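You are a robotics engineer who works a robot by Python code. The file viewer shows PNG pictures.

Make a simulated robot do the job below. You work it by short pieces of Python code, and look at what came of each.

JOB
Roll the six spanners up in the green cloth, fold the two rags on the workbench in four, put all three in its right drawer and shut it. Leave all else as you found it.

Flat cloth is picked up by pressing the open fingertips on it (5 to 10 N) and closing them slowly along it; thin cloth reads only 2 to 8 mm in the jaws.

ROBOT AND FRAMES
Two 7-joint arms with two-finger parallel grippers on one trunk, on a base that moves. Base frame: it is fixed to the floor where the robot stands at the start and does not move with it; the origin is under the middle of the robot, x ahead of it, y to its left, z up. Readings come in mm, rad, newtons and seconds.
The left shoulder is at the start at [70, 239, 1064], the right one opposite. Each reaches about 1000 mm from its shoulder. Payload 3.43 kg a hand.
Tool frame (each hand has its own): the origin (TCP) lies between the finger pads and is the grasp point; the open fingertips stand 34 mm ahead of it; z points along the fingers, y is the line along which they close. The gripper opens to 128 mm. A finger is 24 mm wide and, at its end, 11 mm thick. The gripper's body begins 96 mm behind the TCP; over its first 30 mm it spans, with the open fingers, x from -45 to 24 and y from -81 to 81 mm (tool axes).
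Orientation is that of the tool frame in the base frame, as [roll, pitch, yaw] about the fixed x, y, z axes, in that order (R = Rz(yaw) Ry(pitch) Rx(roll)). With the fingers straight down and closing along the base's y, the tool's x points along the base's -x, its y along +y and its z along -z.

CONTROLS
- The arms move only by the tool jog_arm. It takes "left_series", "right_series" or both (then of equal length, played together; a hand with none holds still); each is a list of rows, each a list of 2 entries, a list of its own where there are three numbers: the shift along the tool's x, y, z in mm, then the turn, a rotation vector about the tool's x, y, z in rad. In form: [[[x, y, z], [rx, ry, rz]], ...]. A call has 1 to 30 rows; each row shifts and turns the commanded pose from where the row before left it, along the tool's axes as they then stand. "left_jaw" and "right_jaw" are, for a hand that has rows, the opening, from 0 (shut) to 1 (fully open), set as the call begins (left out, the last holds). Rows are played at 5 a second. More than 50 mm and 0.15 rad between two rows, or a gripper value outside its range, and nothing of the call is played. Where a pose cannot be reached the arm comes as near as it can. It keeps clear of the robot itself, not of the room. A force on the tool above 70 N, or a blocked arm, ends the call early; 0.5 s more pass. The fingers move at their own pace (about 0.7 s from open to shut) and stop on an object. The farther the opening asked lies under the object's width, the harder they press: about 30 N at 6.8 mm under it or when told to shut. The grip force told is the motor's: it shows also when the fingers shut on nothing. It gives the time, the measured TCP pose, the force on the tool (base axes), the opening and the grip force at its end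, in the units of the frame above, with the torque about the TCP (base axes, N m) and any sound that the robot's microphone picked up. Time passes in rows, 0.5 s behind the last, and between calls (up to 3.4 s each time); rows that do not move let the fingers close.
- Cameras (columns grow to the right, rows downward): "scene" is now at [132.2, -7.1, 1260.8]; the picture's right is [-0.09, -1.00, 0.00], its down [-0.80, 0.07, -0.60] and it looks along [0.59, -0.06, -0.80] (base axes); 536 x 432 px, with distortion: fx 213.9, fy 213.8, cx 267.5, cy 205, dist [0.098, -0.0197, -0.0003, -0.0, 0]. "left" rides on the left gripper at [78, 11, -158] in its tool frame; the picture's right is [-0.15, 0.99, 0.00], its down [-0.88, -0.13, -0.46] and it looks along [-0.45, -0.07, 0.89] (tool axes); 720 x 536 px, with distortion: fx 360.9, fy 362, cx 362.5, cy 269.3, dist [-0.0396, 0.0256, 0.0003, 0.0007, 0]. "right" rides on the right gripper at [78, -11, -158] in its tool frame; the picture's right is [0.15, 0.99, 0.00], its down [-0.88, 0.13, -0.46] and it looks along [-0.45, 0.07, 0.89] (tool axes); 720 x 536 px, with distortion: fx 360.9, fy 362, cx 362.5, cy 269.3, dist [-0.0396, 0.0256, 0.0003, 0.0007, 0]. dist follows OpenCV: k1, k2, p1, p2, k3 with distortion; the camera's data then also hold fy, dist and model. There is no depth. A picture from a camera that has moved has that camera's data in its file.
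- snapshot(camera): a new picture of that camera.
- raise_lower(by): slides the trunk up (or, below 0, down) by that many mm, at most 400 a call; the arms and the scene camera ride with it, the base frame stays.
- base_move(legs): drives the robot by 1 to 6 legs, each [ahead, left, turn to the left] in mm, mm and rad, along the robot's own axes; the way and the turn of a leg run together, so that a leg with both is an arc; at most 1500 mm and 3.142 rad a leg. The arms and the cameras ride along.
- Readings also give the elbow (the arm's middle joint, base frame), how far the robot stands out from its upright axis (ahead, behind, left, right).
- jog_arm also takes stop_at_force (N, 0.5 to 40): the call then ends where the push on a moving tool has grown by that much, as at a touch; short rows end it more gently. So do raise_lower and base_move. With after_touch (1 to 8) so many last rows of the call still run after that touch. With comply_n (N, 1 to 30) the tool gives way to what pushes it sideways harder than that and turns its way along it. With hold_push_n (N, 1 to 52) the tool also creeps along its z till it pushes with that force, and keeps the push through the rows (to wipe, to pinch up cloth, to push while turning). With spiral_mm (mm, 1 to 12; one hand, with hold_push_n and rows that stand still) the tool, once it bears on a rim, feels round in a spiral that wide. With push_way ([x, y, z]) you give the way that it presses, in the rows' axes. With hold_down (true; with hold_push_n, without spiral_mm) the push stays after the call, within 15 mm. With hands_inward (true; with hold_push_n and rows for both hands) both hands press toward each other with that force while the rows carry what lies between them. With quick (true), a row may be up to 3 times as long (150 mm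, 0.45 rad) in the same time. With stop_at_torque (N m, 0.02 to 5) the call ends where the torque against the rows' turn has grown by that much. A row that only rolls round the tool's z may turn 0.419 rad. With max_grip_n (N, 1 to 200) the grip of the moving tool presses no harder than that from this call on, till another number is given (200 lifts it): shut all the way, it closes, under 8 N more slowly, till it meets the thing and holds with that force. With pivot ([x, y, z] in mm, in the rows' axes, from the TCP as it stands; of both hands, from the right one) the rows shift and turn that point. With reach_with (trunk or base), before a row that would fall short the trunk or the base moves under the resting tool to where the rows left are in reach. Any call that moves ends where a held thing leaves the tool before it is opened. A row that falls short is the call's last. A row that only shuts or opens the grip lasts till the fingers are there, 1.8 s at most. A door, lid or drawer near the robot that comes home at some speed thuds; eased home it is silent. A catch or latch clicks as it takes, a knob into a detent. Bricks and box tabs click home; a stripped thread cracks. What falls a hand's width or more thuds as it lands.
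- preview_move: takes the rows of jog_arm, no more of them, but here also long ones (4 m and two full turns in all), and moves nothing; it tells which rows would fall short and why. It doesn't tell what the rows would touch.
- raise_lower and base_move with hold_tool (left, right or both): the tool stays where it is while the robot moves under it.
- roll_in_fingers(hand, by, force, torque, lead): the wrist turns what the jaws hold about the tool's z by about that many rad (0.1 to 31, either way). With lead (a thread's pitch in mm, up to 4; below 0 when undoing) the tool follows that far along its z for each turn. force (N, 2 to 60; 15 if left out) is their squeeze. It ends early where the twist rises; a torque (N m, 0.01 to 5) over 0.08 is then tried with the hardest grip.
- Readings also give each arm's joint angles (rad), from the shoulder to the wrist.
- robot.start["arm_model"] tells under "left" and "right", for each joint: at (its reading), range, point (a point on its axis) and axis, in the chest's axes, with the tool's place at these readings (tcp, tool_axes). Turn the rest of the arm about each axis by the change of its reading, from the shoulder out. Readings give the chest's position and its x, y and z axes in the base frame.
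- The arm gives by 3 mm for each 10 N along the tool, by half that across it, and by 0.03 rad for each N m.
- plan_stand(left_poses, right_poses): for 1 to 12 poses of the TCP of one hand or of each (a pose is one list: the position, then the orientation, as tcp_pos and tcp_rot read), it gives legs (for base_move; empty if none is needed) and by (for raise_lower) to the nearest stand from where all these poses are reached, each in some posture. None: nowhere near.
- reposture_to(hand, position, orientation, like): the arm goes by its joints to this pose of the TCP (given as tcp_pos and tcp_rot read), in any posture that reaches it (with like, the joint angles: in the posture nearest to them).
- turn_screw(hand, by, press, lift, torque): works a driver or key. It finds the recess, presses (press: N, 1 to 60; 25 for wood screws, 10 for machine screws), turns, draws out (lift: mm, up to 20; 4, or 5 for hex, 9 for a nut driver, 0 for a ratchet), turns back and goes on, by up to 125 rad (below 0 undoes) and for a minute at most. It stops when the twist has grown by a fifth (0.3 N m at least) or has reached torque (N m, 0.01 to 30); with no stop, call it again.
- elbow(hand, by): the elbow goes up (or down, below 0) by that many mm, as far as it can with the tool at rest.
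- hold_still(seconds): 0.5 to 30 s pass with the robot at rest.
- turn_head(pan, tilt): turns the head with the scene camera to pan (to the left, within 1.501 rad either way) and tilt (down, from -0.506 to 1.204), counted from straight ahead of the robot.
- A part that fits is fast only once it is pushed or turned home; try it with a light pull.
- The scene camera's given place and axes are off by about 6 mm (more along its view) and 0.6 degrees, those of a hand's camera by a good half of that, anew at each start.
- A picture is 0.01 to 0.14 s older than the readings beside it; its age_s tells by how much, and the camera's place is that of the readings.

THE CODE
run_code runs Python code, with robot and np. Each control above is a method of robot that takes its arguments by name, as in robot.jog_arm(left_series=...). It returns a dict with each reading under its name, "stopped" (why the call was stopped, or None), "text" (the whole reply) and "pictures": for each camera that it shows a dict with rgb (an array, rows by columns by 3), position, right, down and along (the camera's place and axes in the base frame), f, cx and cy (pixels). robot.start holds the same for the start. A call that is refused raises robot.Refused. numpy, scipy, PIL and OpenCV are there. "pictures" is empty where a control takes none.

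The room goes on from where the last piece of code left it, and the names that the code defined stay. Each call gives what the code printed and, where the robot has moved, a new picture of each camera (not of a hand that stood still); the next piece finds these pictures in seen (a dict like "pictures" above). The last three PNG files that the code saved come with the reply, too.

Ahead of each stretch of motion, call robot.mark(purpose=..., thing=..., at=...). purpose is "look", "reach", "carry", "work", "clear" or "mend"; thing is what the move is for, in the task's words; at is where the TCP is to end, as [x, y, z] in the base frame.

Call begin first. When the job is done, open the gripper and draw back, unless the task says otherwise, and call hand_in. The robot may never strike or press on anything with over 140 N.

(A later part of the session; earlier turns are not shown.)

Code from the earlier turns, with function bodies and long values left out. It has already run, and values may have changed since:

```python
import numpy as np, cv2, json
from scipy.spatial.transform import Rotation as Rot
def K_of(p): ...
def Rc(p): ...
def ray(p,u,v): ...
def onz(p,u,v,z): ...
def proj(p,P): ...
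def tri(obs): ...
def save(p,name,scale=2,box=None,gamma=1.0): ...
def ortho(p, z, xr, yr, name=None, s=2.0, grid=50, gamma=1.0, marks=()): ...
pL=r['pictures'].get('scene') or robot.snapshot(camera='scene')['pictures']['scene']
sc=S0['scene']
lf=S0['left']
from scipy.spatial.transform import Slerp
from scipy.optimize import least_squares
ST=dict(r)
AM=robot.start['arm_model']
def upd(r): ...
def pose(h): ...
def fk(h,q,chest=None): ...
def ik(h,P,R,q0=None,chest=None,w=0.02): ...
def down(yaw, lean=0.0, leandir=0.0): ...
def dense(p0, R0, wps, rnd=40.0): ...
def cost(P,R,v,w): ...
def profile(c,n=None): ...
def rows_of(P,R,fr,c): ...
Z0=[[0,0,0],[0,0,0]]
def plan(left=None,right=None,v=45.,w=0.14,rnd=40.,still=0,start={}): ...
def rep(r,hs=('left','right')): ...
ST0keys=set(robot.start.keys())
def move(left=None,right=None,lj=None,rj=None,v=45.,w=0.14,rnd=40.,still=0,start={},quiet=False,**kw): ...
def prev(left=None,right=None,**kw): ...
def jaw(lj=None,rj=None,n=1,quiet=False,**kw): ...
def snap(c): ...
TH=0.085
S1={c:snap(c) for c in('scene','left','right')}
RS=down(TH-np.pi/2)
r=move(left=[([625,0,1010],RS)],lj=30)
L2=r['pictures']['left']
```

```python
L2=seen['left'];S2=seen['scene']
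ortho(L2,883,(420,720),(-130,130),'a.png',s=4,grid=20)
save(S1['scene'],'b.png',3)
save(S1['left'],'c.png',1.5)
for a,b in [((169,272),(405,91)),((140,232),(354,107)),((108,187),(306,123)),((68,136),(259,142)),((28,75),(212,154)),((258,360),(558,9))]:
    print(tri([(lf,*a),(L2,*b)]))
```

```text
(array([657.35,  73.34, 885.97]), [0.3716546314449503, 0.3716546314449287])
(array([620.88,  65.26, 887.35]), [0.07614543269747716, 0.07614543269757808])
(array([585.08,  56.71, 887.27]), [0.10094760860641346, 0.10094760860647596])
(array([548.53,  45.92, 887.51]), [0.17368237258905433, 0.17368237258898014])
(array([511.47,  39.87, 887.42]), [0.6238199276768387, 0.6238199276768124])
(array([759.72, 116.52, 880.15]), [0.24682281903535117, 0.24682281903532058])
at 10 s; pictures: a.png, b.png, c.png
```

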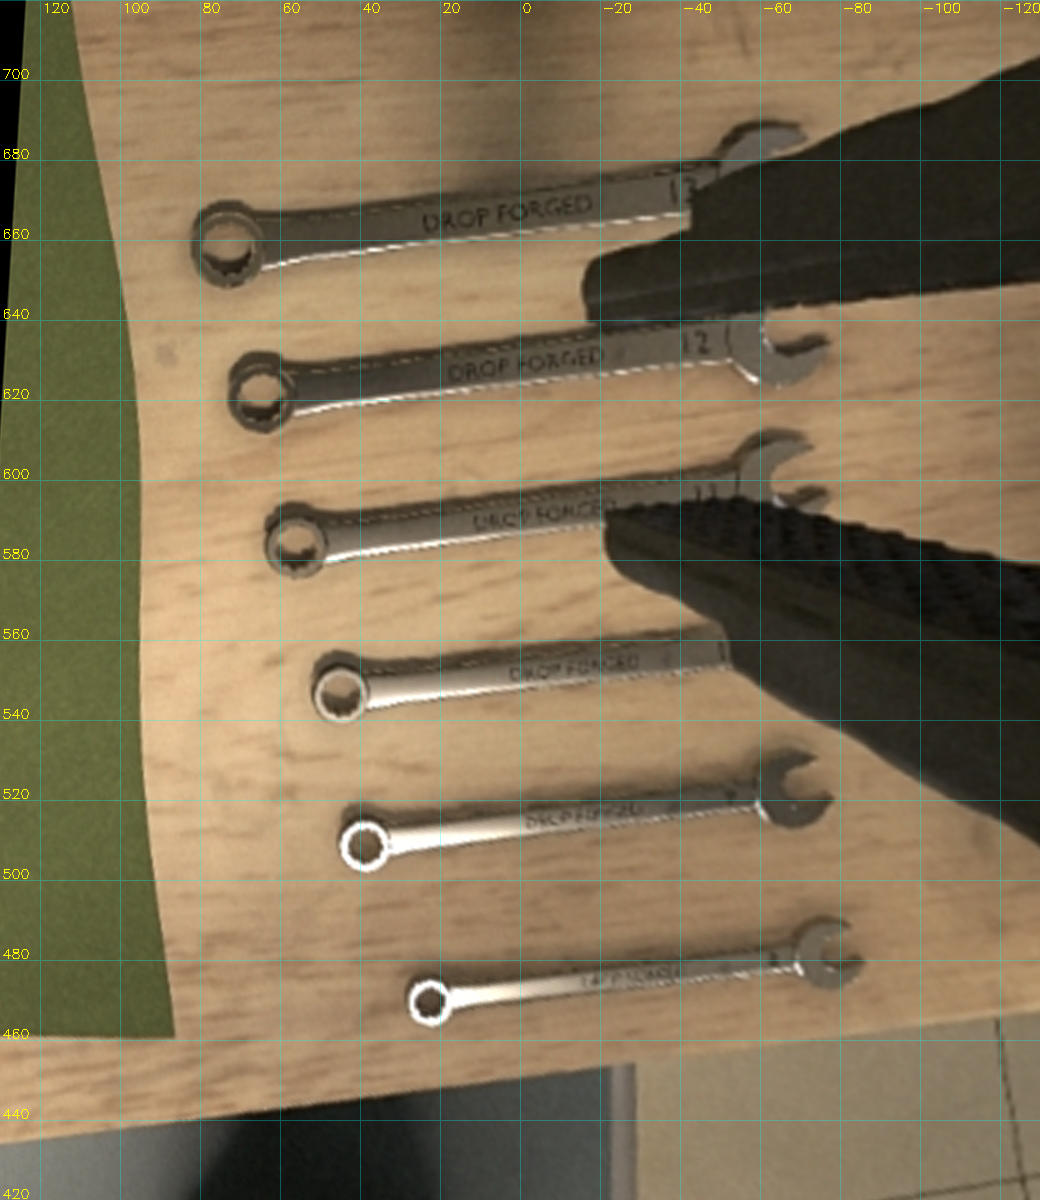

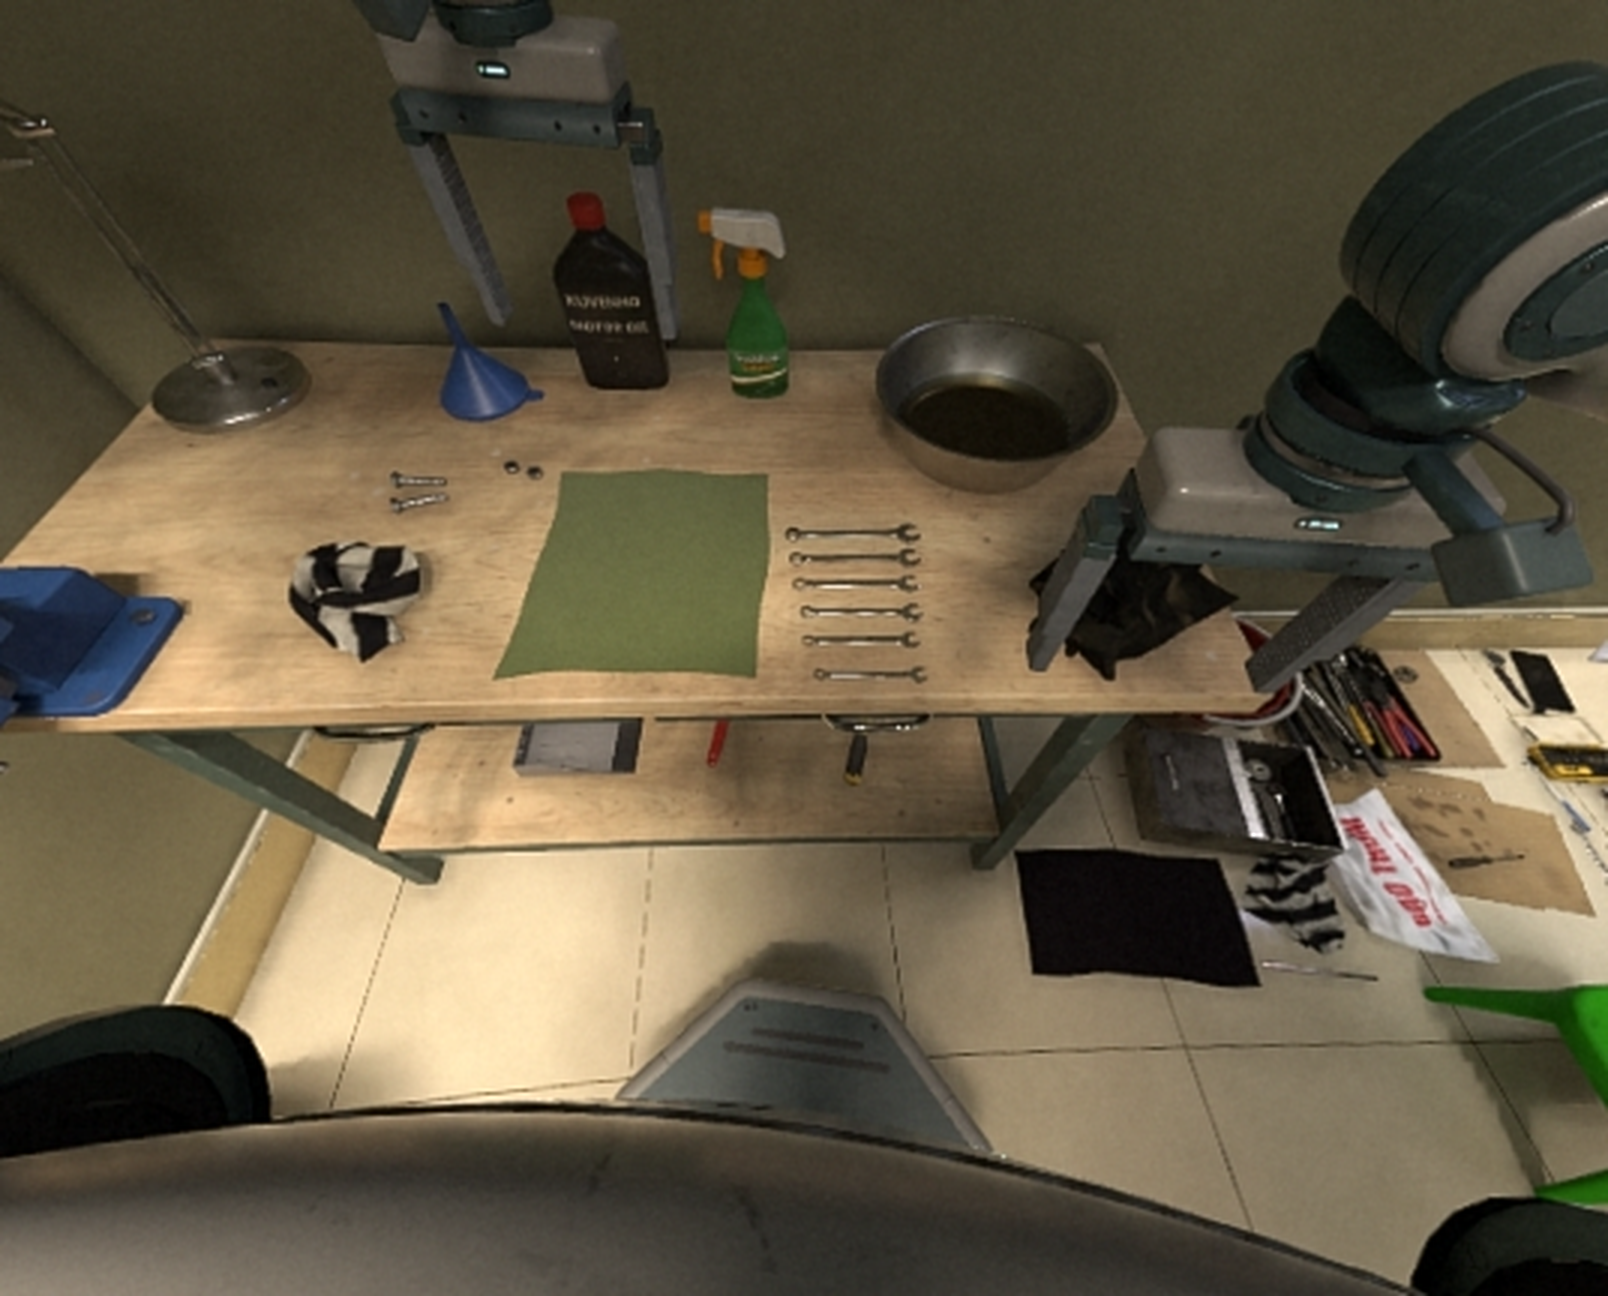

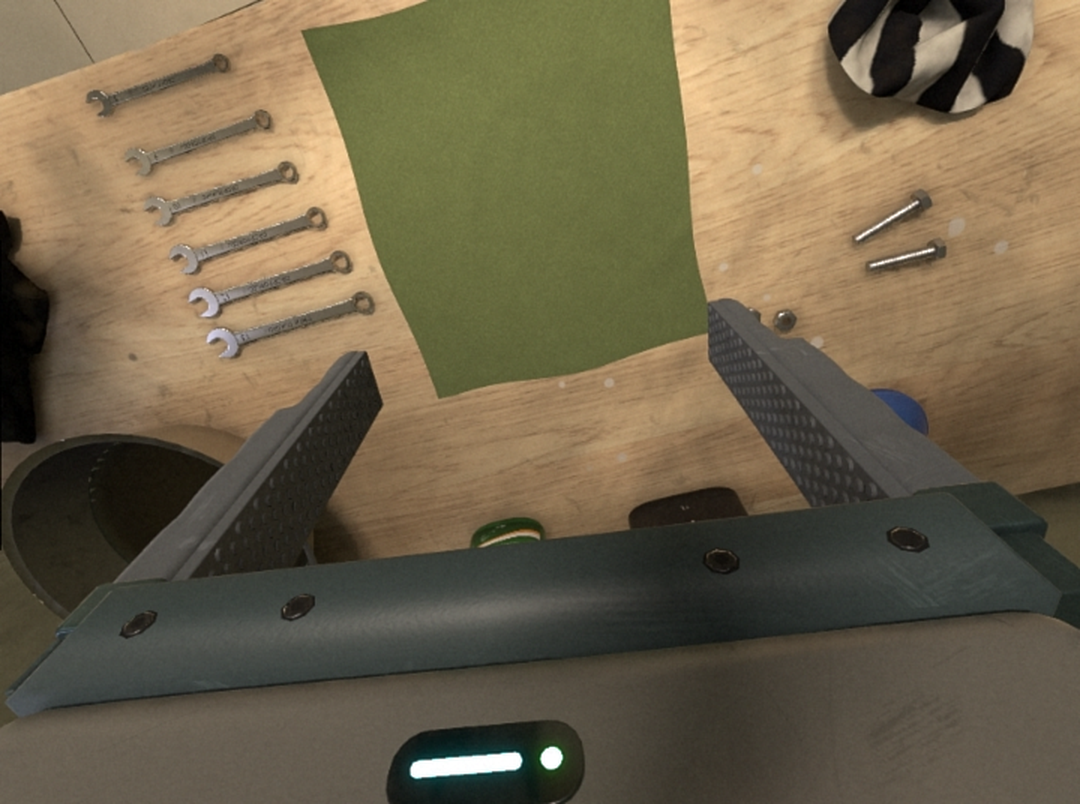

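```python
TH=0.118
U=np.array([np.cos(TH),np.sin(TH),0]);V=np.array([-np.sin(TH),np.cos(TH),0]);Zv=np.array([0,0,1.])
RS=down(TH-np.pi/2)
SP=[(666.5,5),(629,-2),(591.5,-7),(553.5,-14),(515.5,-17),(475.5,-29)]
robot.mark(purpose='reach',thing='the 13 mm spanner',at=[666.5,5,914])
r=move(left=[([666.5,5,960],RS),([666.5,5,921],RS)],lj=27)
r=move(left=[([666.5,5,909],RS)],v=2.5,stop_at_force=4)
print(r['text'])
```

```text
t=11.2 stopped=None
 left pos [666.9, 5.5, 921.9] rot [-3.142, -0.003, 1.689] F [-0.6, -0.2, 0.3] open 26.8 grip 0.0 q [1.49, 0.2, -1.72, 1.33, 1.52, -1.39, -0.31] left joints allow a turn about the tool's z of: [2.618, -3.316]
t=13.1 stopped=stopped in row 7 (left hand): the force on the tool changed by as much as was asked; the commanded pose now lies on the row's line, as far along as the tool got
 left pos [666.5, 5.5, 913.8] rot [-3.142, -0.002, 1.689] F [0.0, 0.0, 0.6] open 26.8 grip 0.1 q [1.47, 0.2, -1.72, 1.33, 1.51, -1.38, -0.31] left joints allow a turn about the tool's z of: [2.618, -3.316] stopped in row 7 (left hand): the force on the tool changed by as much as was asked; the commanded pose now lies on the row's line, as far along as the tool got
time_s: 13.1
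left_tcp_pos: [666.5, 5.5, 913.8]
left_tcp_rot: [-3.142, -0.002, 1.689]
left_wrist_force: [0.0, 0.0, 0.6]
left_torque: [0.04, -0.02, -0.01]
left_opening: 26.8
left_grip_force: 0.1
left_joint angles: [1.473, 0.199, -1.719, 1.328, 1.513, -1.384, -0.312]
left_elbow: [494.0, 293.0, 1217.0]
right_tcp_pos: [394.1, -201.8, 1102.7]
right_tcp_rot: [-3.142, -0.002, -3.14]
right_wrist_force: [0.6, 0.2, -0.3]
right_torque: [-0.04, 0.12, 0.0]
right_opening: 128.0
right_grip_force: 0.0
right_joint angles: [1.393, 0.768, -1.056, 2.456, -1.349, 1.915, -1.45]
right_elbow: [395.0, -517.0, 1221.0]
left joints allow a turn about the tool's z of: [2.618, -3.316]
trunk travel left (down, up): [-743.0, 197.0]
robot x, y, heading: [-0.1, -2.2, 0.004]
stands out: [730.0, 300.0, 370.0, 600.0]
chest position: [5.5, -1.1, 1262.6]
chest axes: [[1.0, 0.0001, -0.0043], [-0.0001, 1.0, 0.0009], [0.0043, -0.0009, 1.0]]
head pan, tilt: [0.101, 0.948]
stopped in row 7 (left hand): the force on the tool changed by as much as was asked; the commanded pose now lies on the row's line, as far along as the tool got
at 13 s; pictures: scene, left
```

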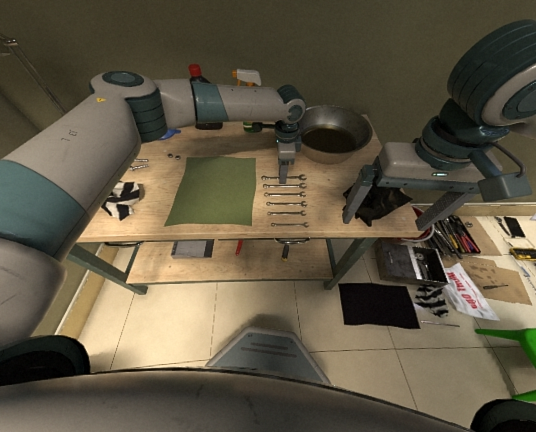

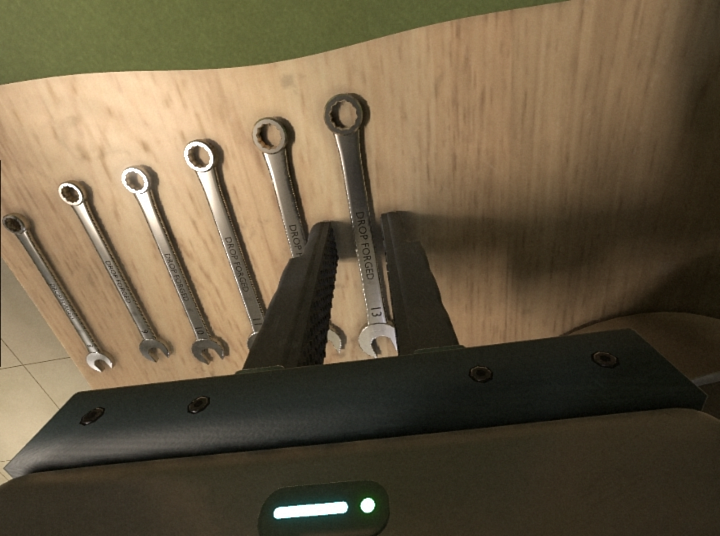

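```python
ZT=913.8
def P3(xy,z): return np.array([xy[0],xy[1],z],float)
STK=np.array([529.,228.,0])
r=upd(robot.jog_arm(left_series=[[[0,0,-0.5],[0,0,0]],Z0,Z0],left_jaw=0));rep(r,['left'])
robot.mark(purpose='carry',thing='the 13 mm spanner onto the green cloth',at=[529,228,916])
r=move(left=[([666.5,5,955],RS),(P3(STK,955),RS),(P3(STK,924),RS)],still=2)
A=snap('left');save(A,'a.png',1.5)
r=move(left=[(P3(STK,912),RS)],v=2.5,stop_at_force=3.5)
```

```text
t=14.1 stopped=None
 left pos [666.6, 4.7, 913.9] rot [-3.142, -0.003, 1.689] F [0.1, 0.2, 1.1] open 12.5 grip 30.1 q [1.47, 0.2, -1.72, 1.32, 1.51, -1.39, -0.31] left_mean force: [-0.02, 0.32, 0.67] right_mean force: [0.45, 0.06, -0.17] left joints allow a turn about the tool's z of: [2.618, -3.316]
t=17.2 stopped=None
 left pos [529.3, 227.5, 923.0] rot [-3.142, 0.005, 1.69] F [-0.5, -0.3, -0.4] open 12.5 grip 30.2 q [1.5, 0.81, -1.77, 2.03, 1.41, -1.36, -0.22] left_mean force: [-0.04, -0.24, -0.55] right_mean force: [0.52, -0.04, 0.13] left joints allow a turn about the tool's z of: [2.793, -3.316]
t=19.1 stopped=stopped in row 7 (left hand): the force on the tool changed by as much as was asked; the commanded pose now lies on the row's line, as far along as the tool got
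 left pos [529.4, 228.3, 915.1] rot [-3.14, 0.005, 1.69] F [-0.8, -0.2, 0.6] open 12.5 grip 30.2 q [1.48, 0.81, -1.77, 2.02, 1.4, -1.36, -0.22] left joints allow a turn about the tool's z of: [2.793, -3.316] stopped in row 7 (left hand): the force on the tool changed by as much as was asked; the commanded pose now lies on the row's line, as far along as the tool got
at 19 s; pictures: scene, left, a.png
```

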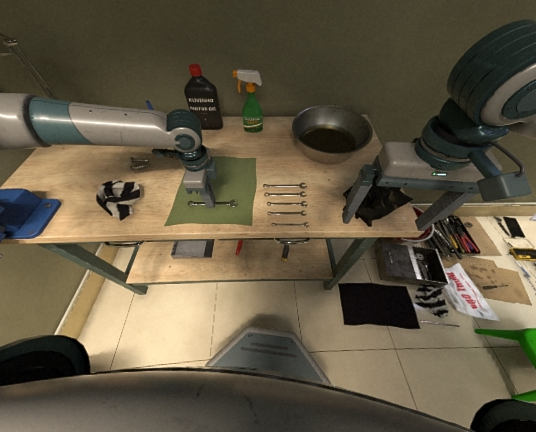

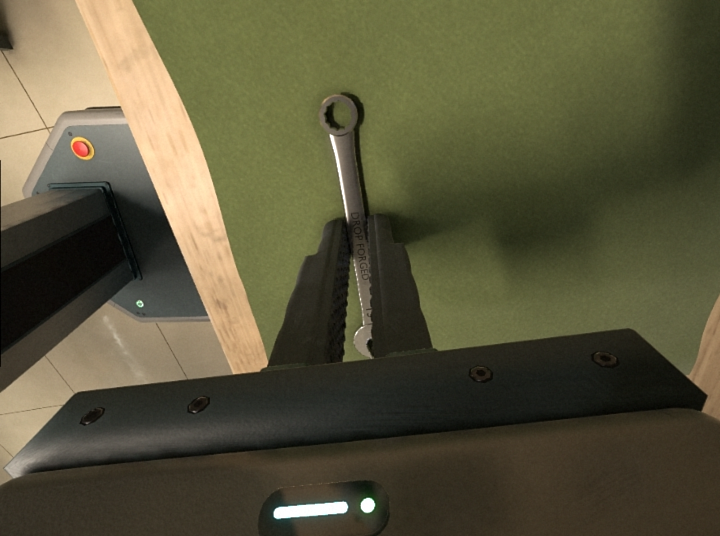

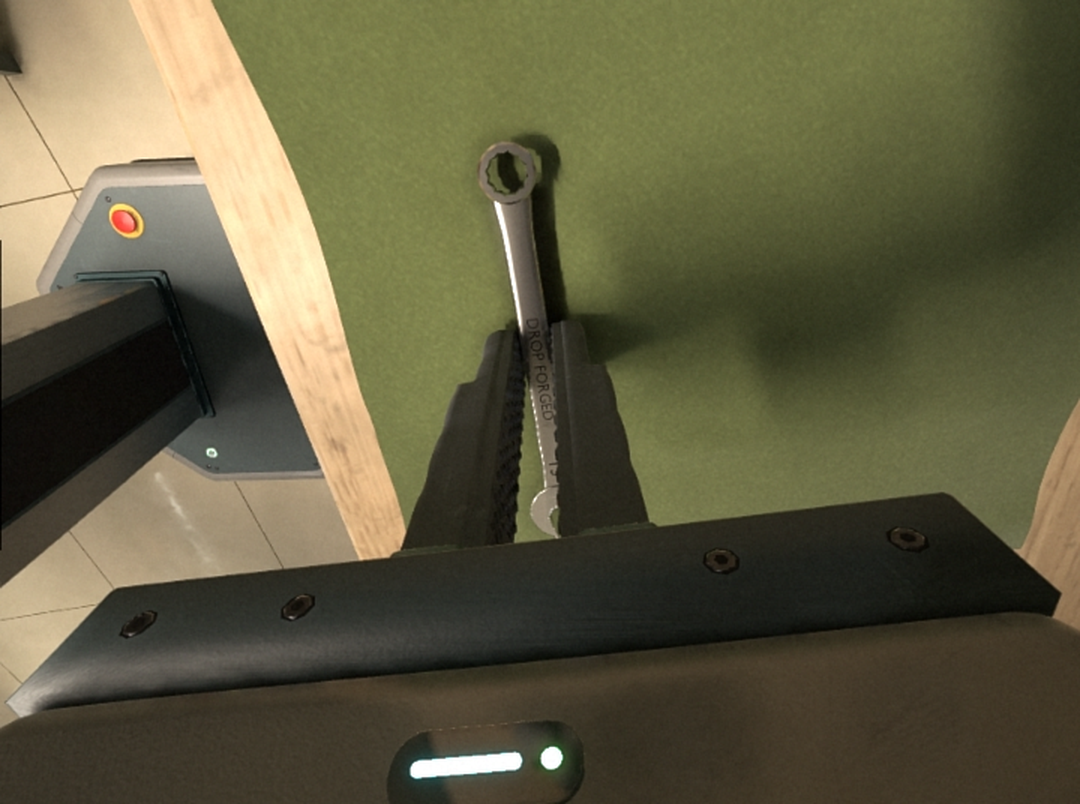

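```python
names=['13','12','11','10','9','8']
def release(h='left',op=24,up=1.0):
    a={h+'_series':[[[0,0,-up],[0,0,0]]],h+'_jaw':op/128}
    return upd(robot.jog_arm(**a))
def spanner(i,tgt,zexp,ztr=962):
    robot.mark(purpose='reach',thing='the %s mm spanner'%names[i],at=[*SP[i],914])
    p,_=pose('left')
    r=move(left=[(P3(p,ztr),RS),(P3(SP[i],ztr-10),RS),(P3(SP[i],919),RS)],lj=24,rnd=25,quiet=True)
    r=move(left=[(P3(SP[i],912),RS)],v=2.5,stop_at_force=3.5,quiet=True);print('touch',r['left_tcp_pos'],r['stopped'] is not None)
    r=upd(robot.jog_arm(left_series=[[[0,0,-0.4],[0,0,0]],Z0],left_jaw=0));print('grip',r['left_opening'],r['left_grip_force'])
    if r['left_opening']<5: print('MISSED');return False
    robot.mark(purpose='carry',thing='the %s mm spanner onto the green cloth'%names[i],at=[tgt[0],tgt[1],zexp])
    r=move(left=[(P3(SP[i],ztr),RS),(P3(tgt,ztr),RS),(P3(tgt,zexp+7),RS)],rnd=25)
    if r['stopped']: return False
    r=move(left=[(P3(tgt,zexp-6),RS)],v=2.5,stop_at_force=3)
    return True
robot.mark(purpose='clear',thing='the 13 mm spanner',at=[529,228,955])
release()
spanner(1,STK,921,ztr=955)
```

```text
touch [628.8, -1.7, 913.9] True
grip 11.4 30.0
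t=28.5 stopped=None
 left pos [530.3, 227.7, 928.7] rot [3.138, -0.004, 1.688] F [-0.4, -0.2, -0.5] open 11.4 grip 29.8 q [1.5, 0.81, -1.75, 2.03, 1.41, -1.39, -0.21] left joints allow a turn about the tool's z of: [2.793, -3.142]
t=30.4 stopped=stopped in row 7 (left hand): the force on the tool changed by as much as was asked; the commanded pose now lies on the row's line, as far along as the tool got
 left pos [529.1, 228.0, 920.4] rot [3.138, -0.004, 1.689] F [0.2, 0.0, 1.9] open 11.4 grip 30.1 q [1.48, 0.81, -1.75, 2.03, 1.4, -1.38, -0.21] left joints allow a turn about the tool's z of: [2.793, -3.316] stopped in row 7 (left hand): the force on the tool changed by as much as was asked; the commanded pose now lies on the row's line, as far along as the tool got
at 30 s; pictures: scene, left
```

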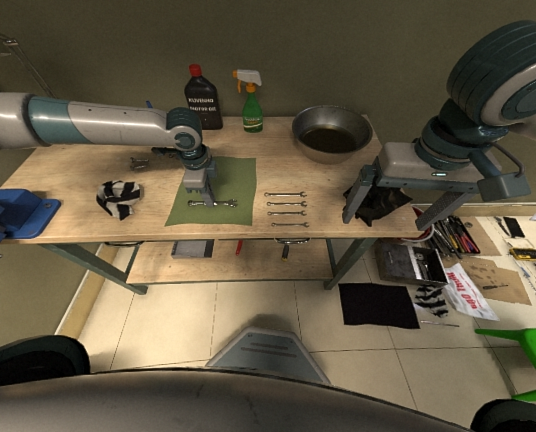

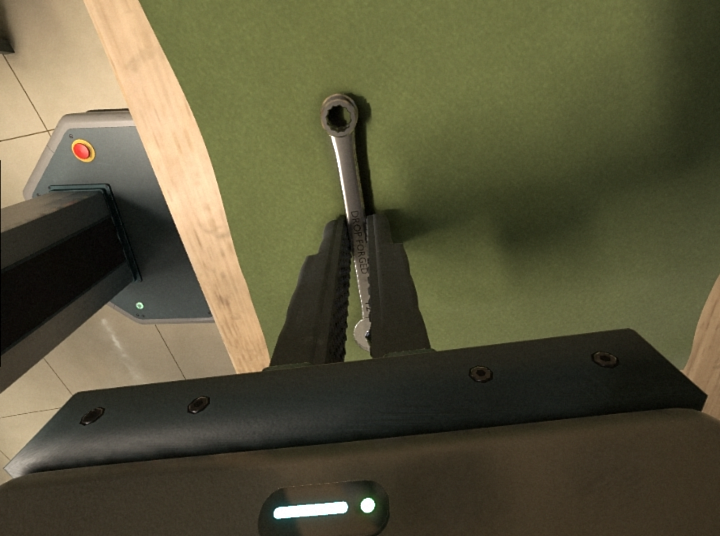

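```python
robot.mark(purpose='clear',thing='the 12 mm spanner',at=[529,228,958])
release(up=0.3)
spanner(2,STK,925.5,ztr=958)
save(snap('left'),'a.png',3,box=(240,60,480,380))
```

```text
touch [591.5, -6.0, 913.9] False
grip 10.3 29.8
t=39.2 stopped=None
 left pos [530.3, 227.4, 930.7] rot [-3.14, 0.0, 1.688] F [0.1, 0.1, -0.7] open 10.3 grip 29.9 q [1.5, 0.81, -1.74, 2.03, 1.42, -1.4, -0.22] left joints allow a turn about the tool's z of: [2.793, -3.316]
t=40.9 stopped=stopped in row 6 (left hand): the force on the tool changed by as much as was asked; the commanded pose now lies on the row's line, as far along as the tool got
 left pos [529.9, 227.2, 925.9] rot [-3.14, -0.004, 1.688] F [0.0, -0.8, 0.5] open 10.3 grip 29.9 q [1.49, 0.81, -1.74, 2.03, 1.41, -1.39, -0.22] left joints allow a turn about the tool's z of: [2.793, -3.316] stopped in row 6 (left hand): the force on the tool changed by as much as was asked; the commanded pose now lies on the row's line, as far along as the tool got
at 41 s; pictures: scene, left, a.png
```

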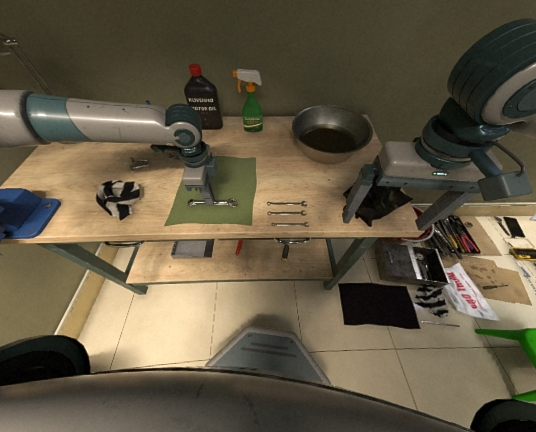

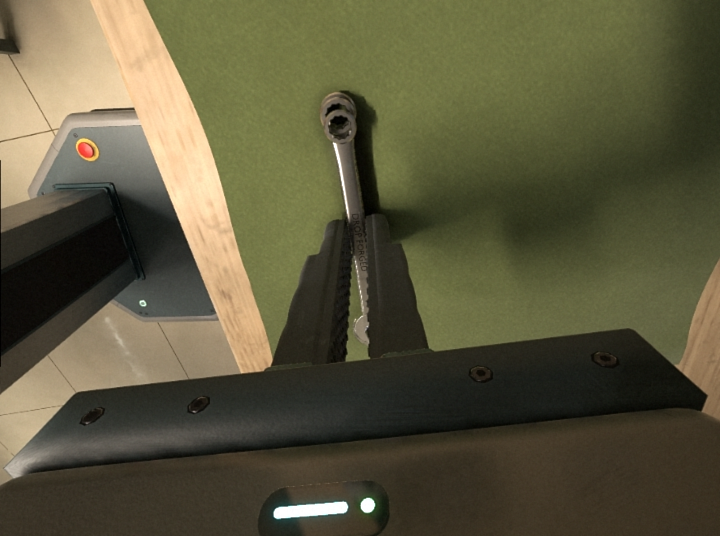

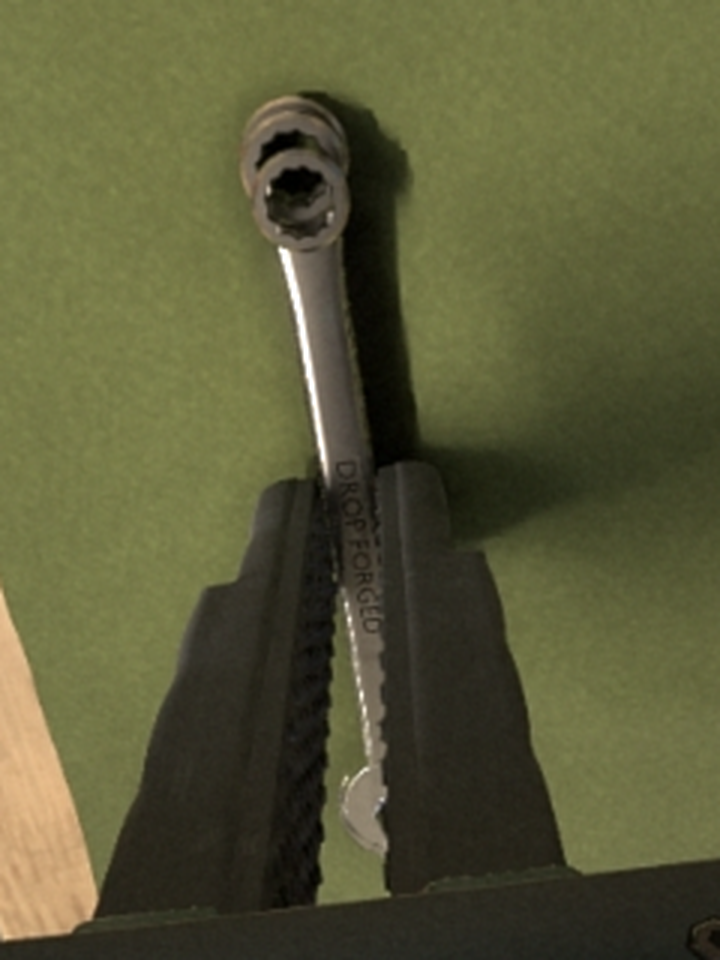

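```python
robot.mark(purpose='clear',thing='the 11 mm spanner',at=[529,228,962])
release(up=0.3)
spanner(3,STK,930.5,ztr=962)
save(snap('left'),'a.png',3,box=(240,60,480,380))
```

```text
touch [553.5, -13.8, 913.9] False
grip 9.2 30.1
t=49.7 stopped=None
 left pos [528.9, 227.5, 935.7] rot [3.14, 0.003, 1.688] F [-0.6, 0.0, 0.0] open 9.2 grip 30.0 q [1.48, 0.82, -1.71, 2.04, 1.42, -1.41, -0.22] left joints allow a turn about the tool's z of: [2.793, -3.142]
t=51.3 stopped=stopped in row 6 (left hand): the force on the tool changed by as much as was asked; the commanded pose now lies on the row's line, as far along as the tool got
 left pos [528.3, 227.8, 930.8] rot [3.14, 0.003, 1.688] F [0.0, 0.6, 0.0] open 9.2 grip 30.1 q [1.48, 0.82, -1.72, 2.04, 1.41, -1.4, -0.22] left joints allow a turn about the tool's z of: [2.793, -3.142] stopped in row 6 (left hand): the force on the tool changed by as much as was asked; the commanded pose now lies on the row's line, as far along as the tool got
at 51 s; pictures: scene, left, a.png
```

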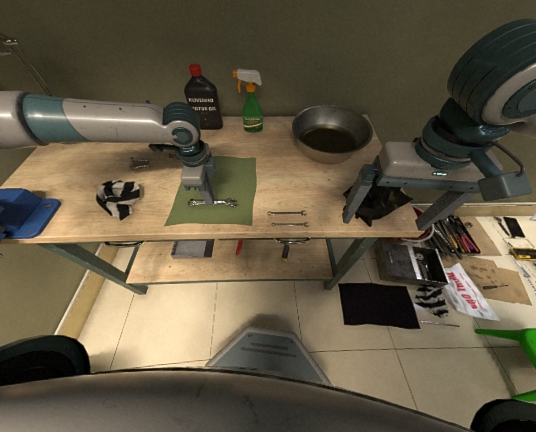

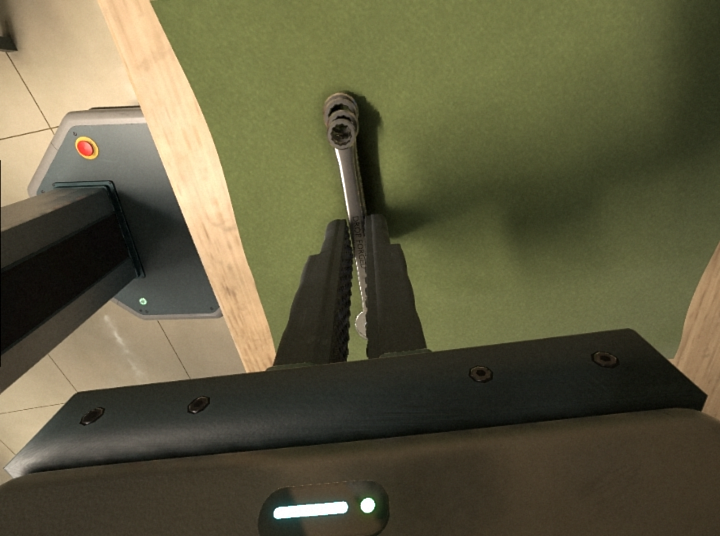

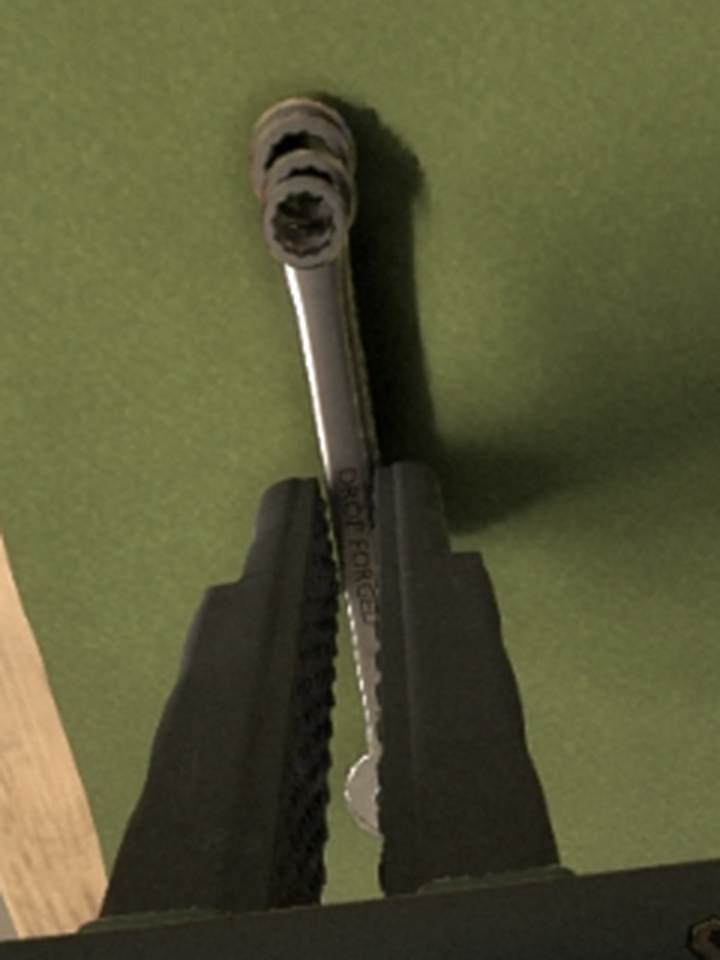

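```python
robot.mark(purpose='clear',thing='the 10 mm spanner',at=[529,228,966])
release(up=0.3)
spanner(4,STK+[0.3,0,0],935.3,ztr=966)
save(snap('left'),'a.png',3,box=(240,60,480,380))
```

```text
touch [515.4, -17.2, 913.9] False
grip 8.4 30.3
t=60.3 stopped=None
 left pos [528.6, 228.5, 940.2] rot [3.136, 0.005, 1.686] F [-0.5, 0.1, 0.1] open 8.4 grip 30.4 q [1.49, 0.83, -1.7, 2.05, 1.42, -1.42, -0.22] left joints allow a turn about the tool's z of: [2.793, -3.142]
t=61.8 stopped=stopped in row 5 (left hand): the force on the tool changed by as much as was asked; the commanded pose now lies on the row's line, as far along as the tool got
 left pos [529.0, 227.6, 936.2] rot [3.138, 0.0, 1.688] F [0.1, -0.3, -0.4] open 8.4 grip 29.9 q [1.48, 0.82, -1.71, 2.04, 1.42, -1.42, -0.22] left joints allow a turn about the tool's z of: [2.793, -3.142] stopped in row 5 (left hand): the force on the tool changed by as much as was asked; the commanded pose now lies on the row's line, as far along as the tool got
at 62 s; pictures: scene, left, a.png
```

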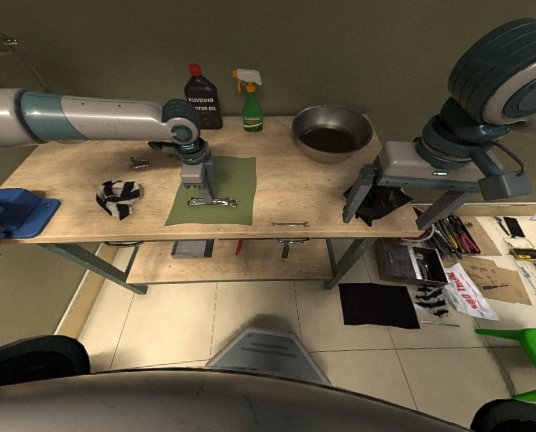

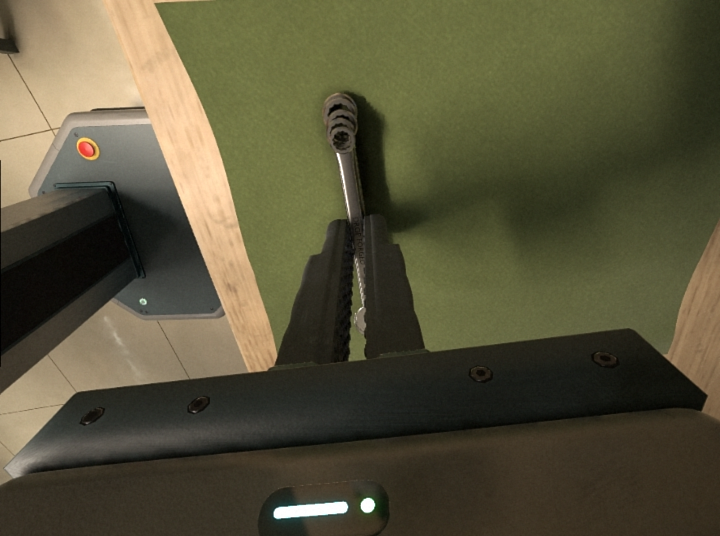

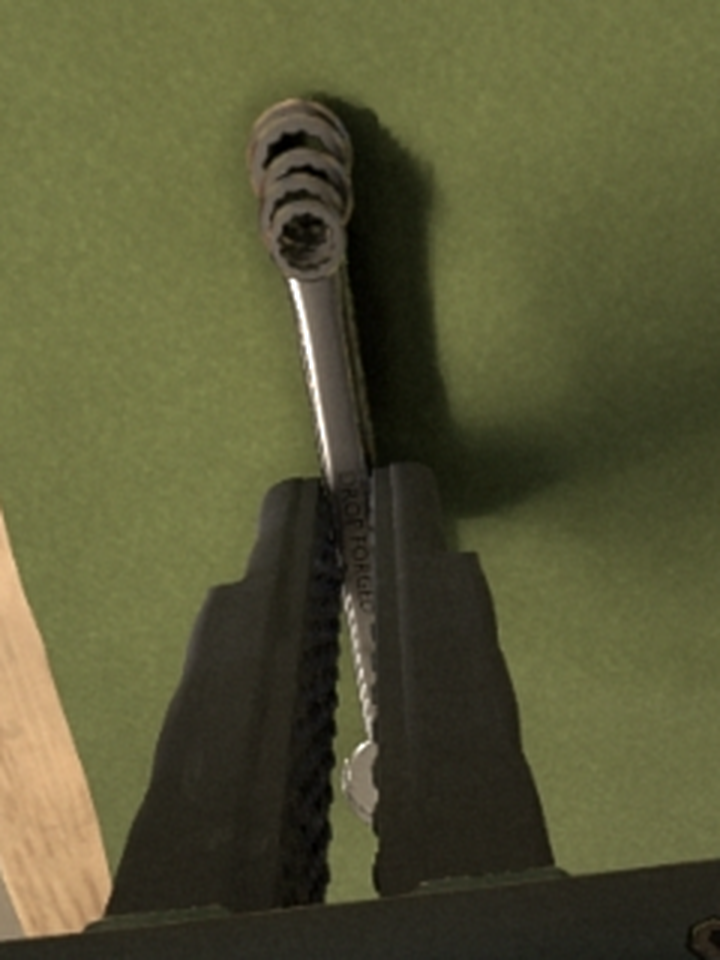

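```python
robot.mark(purpose='clear',thing='the 9 mm spanner',at=[529,228,970])
release(up=0.0,op=20)
spanner(5,STK+[0.3,0,0],940.3,ztr=970)
save(snap('left'),'a.png',3,box=(240,60,480,380))
ortho(S1['left'],881,(400,820),(30,450),'b.png',s=2.5,grid=20)
```

```text
touch [475.6, -28.8, 913.9] True
grip 7.3 29.7
t=70.9 stopped=None
 left pos [528.4, 227.9, 947.1] rot [-3.14, 0.0, 1.688] F [0.0, -0.1, -0.2] open 7.3 grip 30.1 q [1.49, 0.82, -1.69, 2.05, 1.44, -1.44, -0.22] left joints allow a turn about the tool's z of: [2.793, -3.142]
t=72.5 stopped=stopped in row 5 (left hand): the force on the tool changed by as much as was asked; the commanded pose now lies on the row's line, as far along as the tool got
 left pos [528.9, 227.7, 941.5] rot [-3.14, 0.0, 1.688] F [0.0, 0.0, 0.1] open 7.3 grip 29.8 q [1.48, 0.82, -1.69, 2.04, 1.43, -1.44, -0.22] left joints allow a turn about the tool's z of: [2.793, -3.142] stopped in row 5 (left hand): the force on the tool changed by as much as was asked; the commanded pose now lies on the row's line, as far along as the tool got
at 72 s; pictures: scene, left, a.png, b.png
```

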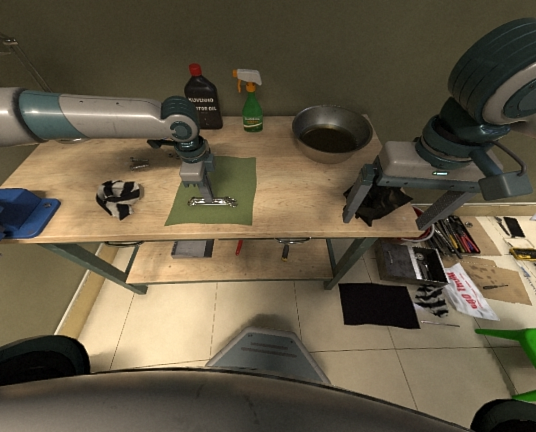

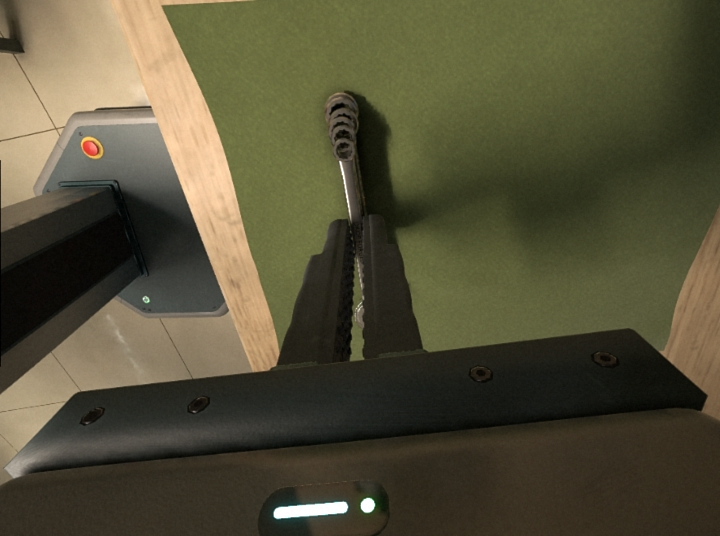

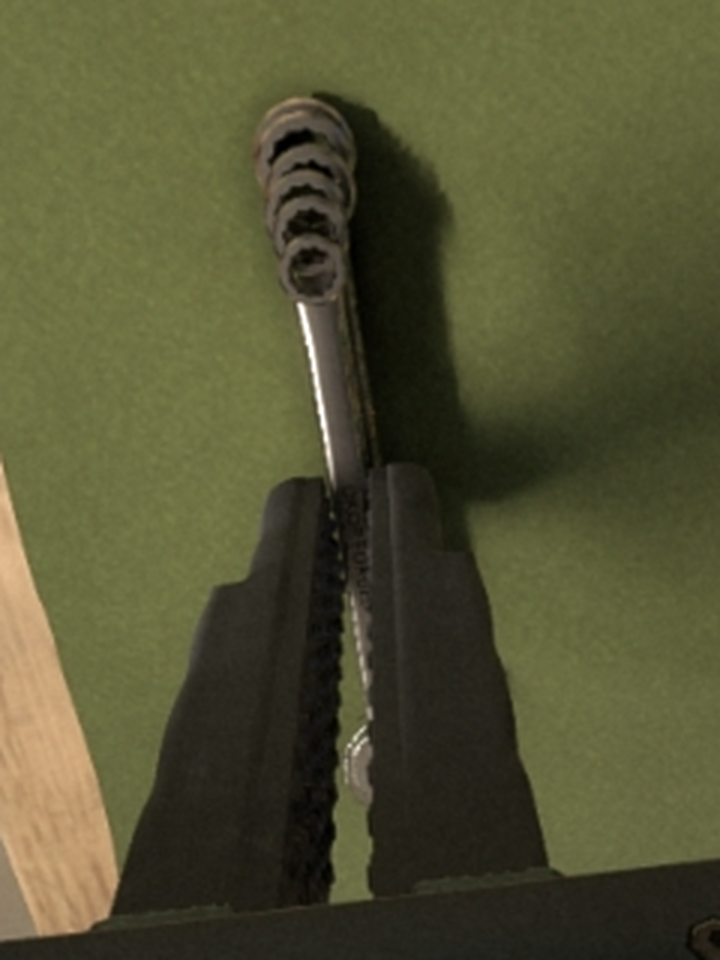

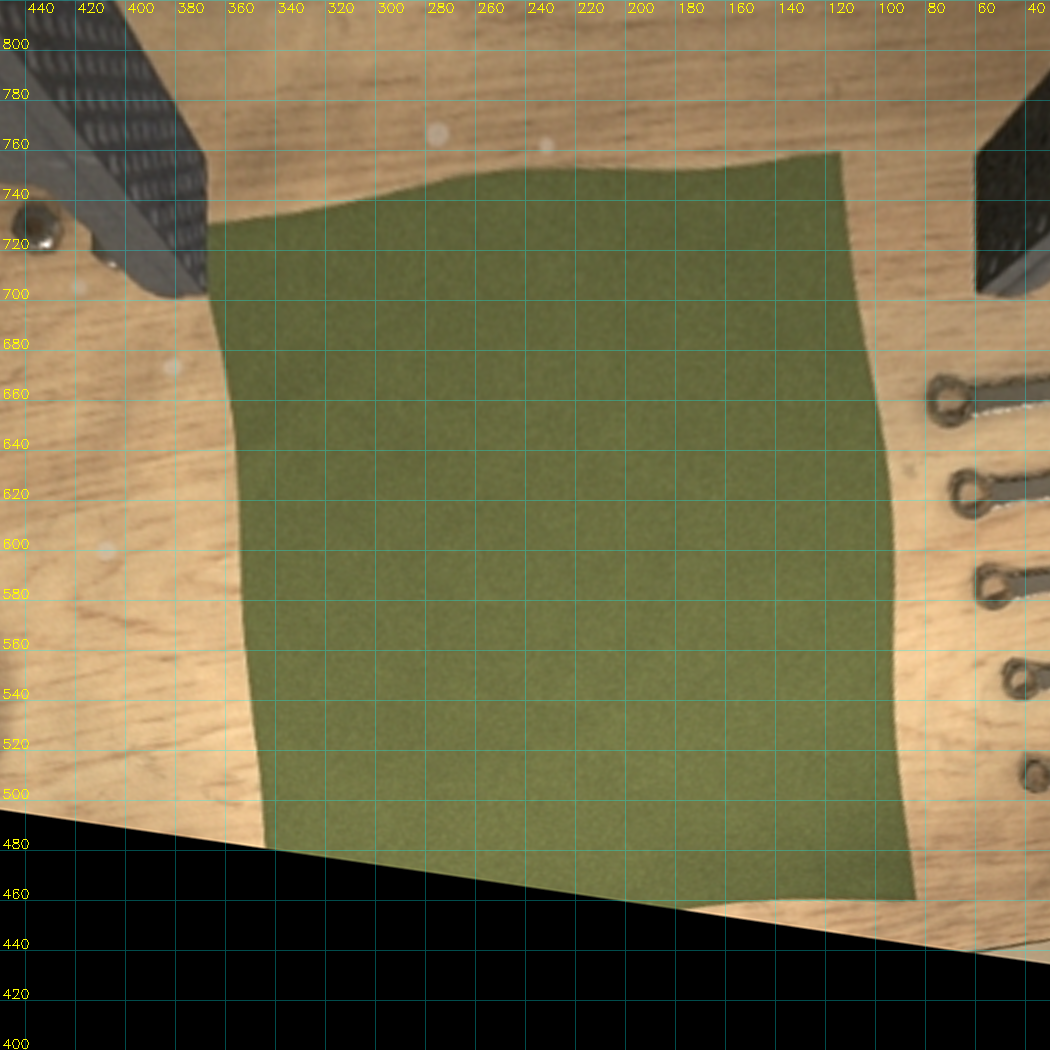

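```python
A=seen['left']
ortho(A,881,(380,620),(40,400),'a.png',s=3,grid=20)
prev(right=[([440,-60,1050],down(-0.7)),([475,125,960],RS),([475,125,915],RS)])
for P,R in [([475,125,915],RS),([520,130,980],RS),([560,135,925],RS),([475,125,915],down(TH))]:
    print(ik('right',np.array(P),R))
```

```text
every row is in reach
(array([ 1.09, -0.01, -1.33,  1.71, -2.03,  1.85, -0.09]), np.float64(0.01718550463016599), np.float64(0.00017512135091674491))
(array([ 1.26, -0.03, -1.31,  1.6 , -1.89,  1.84, -0.15]), np.float64(0.01667964347880126), np.float64(0.00016271525954790312))
(array([ 1.2 , -0.04, -1.34,  1.43, -1.97,  1.74, -0.3 ]), np.float64(0.019777638176742544), np.float64(0.00015621559328844162))
(array([ 1.23,  0.01, -1.49,  1.71, -1.9 ,  1.69, -1.59]), np.float64(0.019870457221594886), np.float64(6.230882795234193e-05))
at 72 s; pictures: scene, a.png
```

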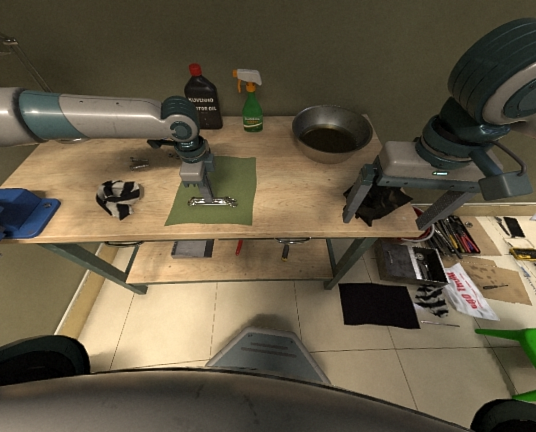

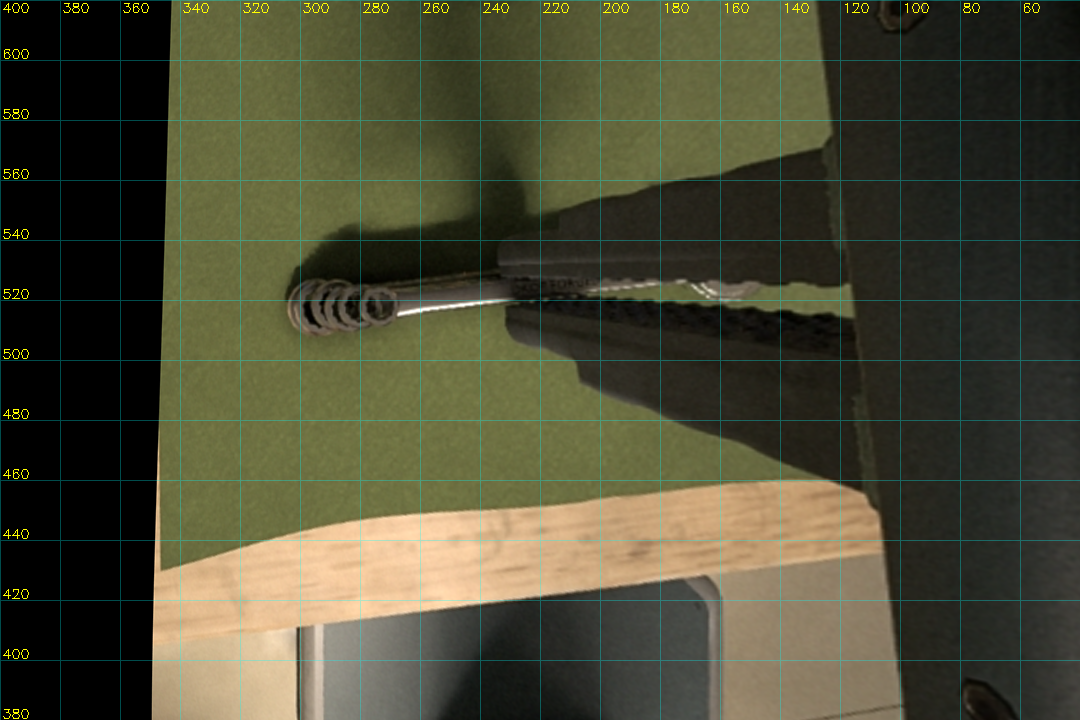

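```python
robot.mark(purpose='carry',thing='the stack of six spanners, farther onto the green cloth',at=[554,231,916])
release(up=0.0,op=22)
r=move(left=[(P3(STK,916.6),RS)],v=14)
r=upd(robot.jog_arm(left_series=[Z0,Z0],left_jaw=0));rep(r,['left'])
save(snap('left'),'a.png',3,box=(240,60,480,380))
```

```text
t=74.2 stopped=None
 left pos [528.9, 227.7, 916.8] rot [3.138, 0.0, 1.697] F [-0.3, -0.5, 0.5] open 22.2 grip 0.1 q [1.44, 0.82, -1.7, 2.03, 1.38, -1.4, -0.21] left joints allow a turn about the tool's z of: [2.793, -3.316]
t=75.0 stopped=None
 left pos [528.7, 227.7, 916.9] rot [3.138, 0.0, 1.697] F [0.0, -0.8, 0.1] open 12.5 grip 30.7 q [1.44, 0.82, -1.7, 2.03, 1.38, -1.4, -0.21] left_mean force: [-0.03, -0.37, 0.38] right_mean force: [0.21, 0.1, -0.21] left joints allow a turn about the tool's z of: [2.793, -3.316]
at 75 s; pictures: scene, left, a.png
```

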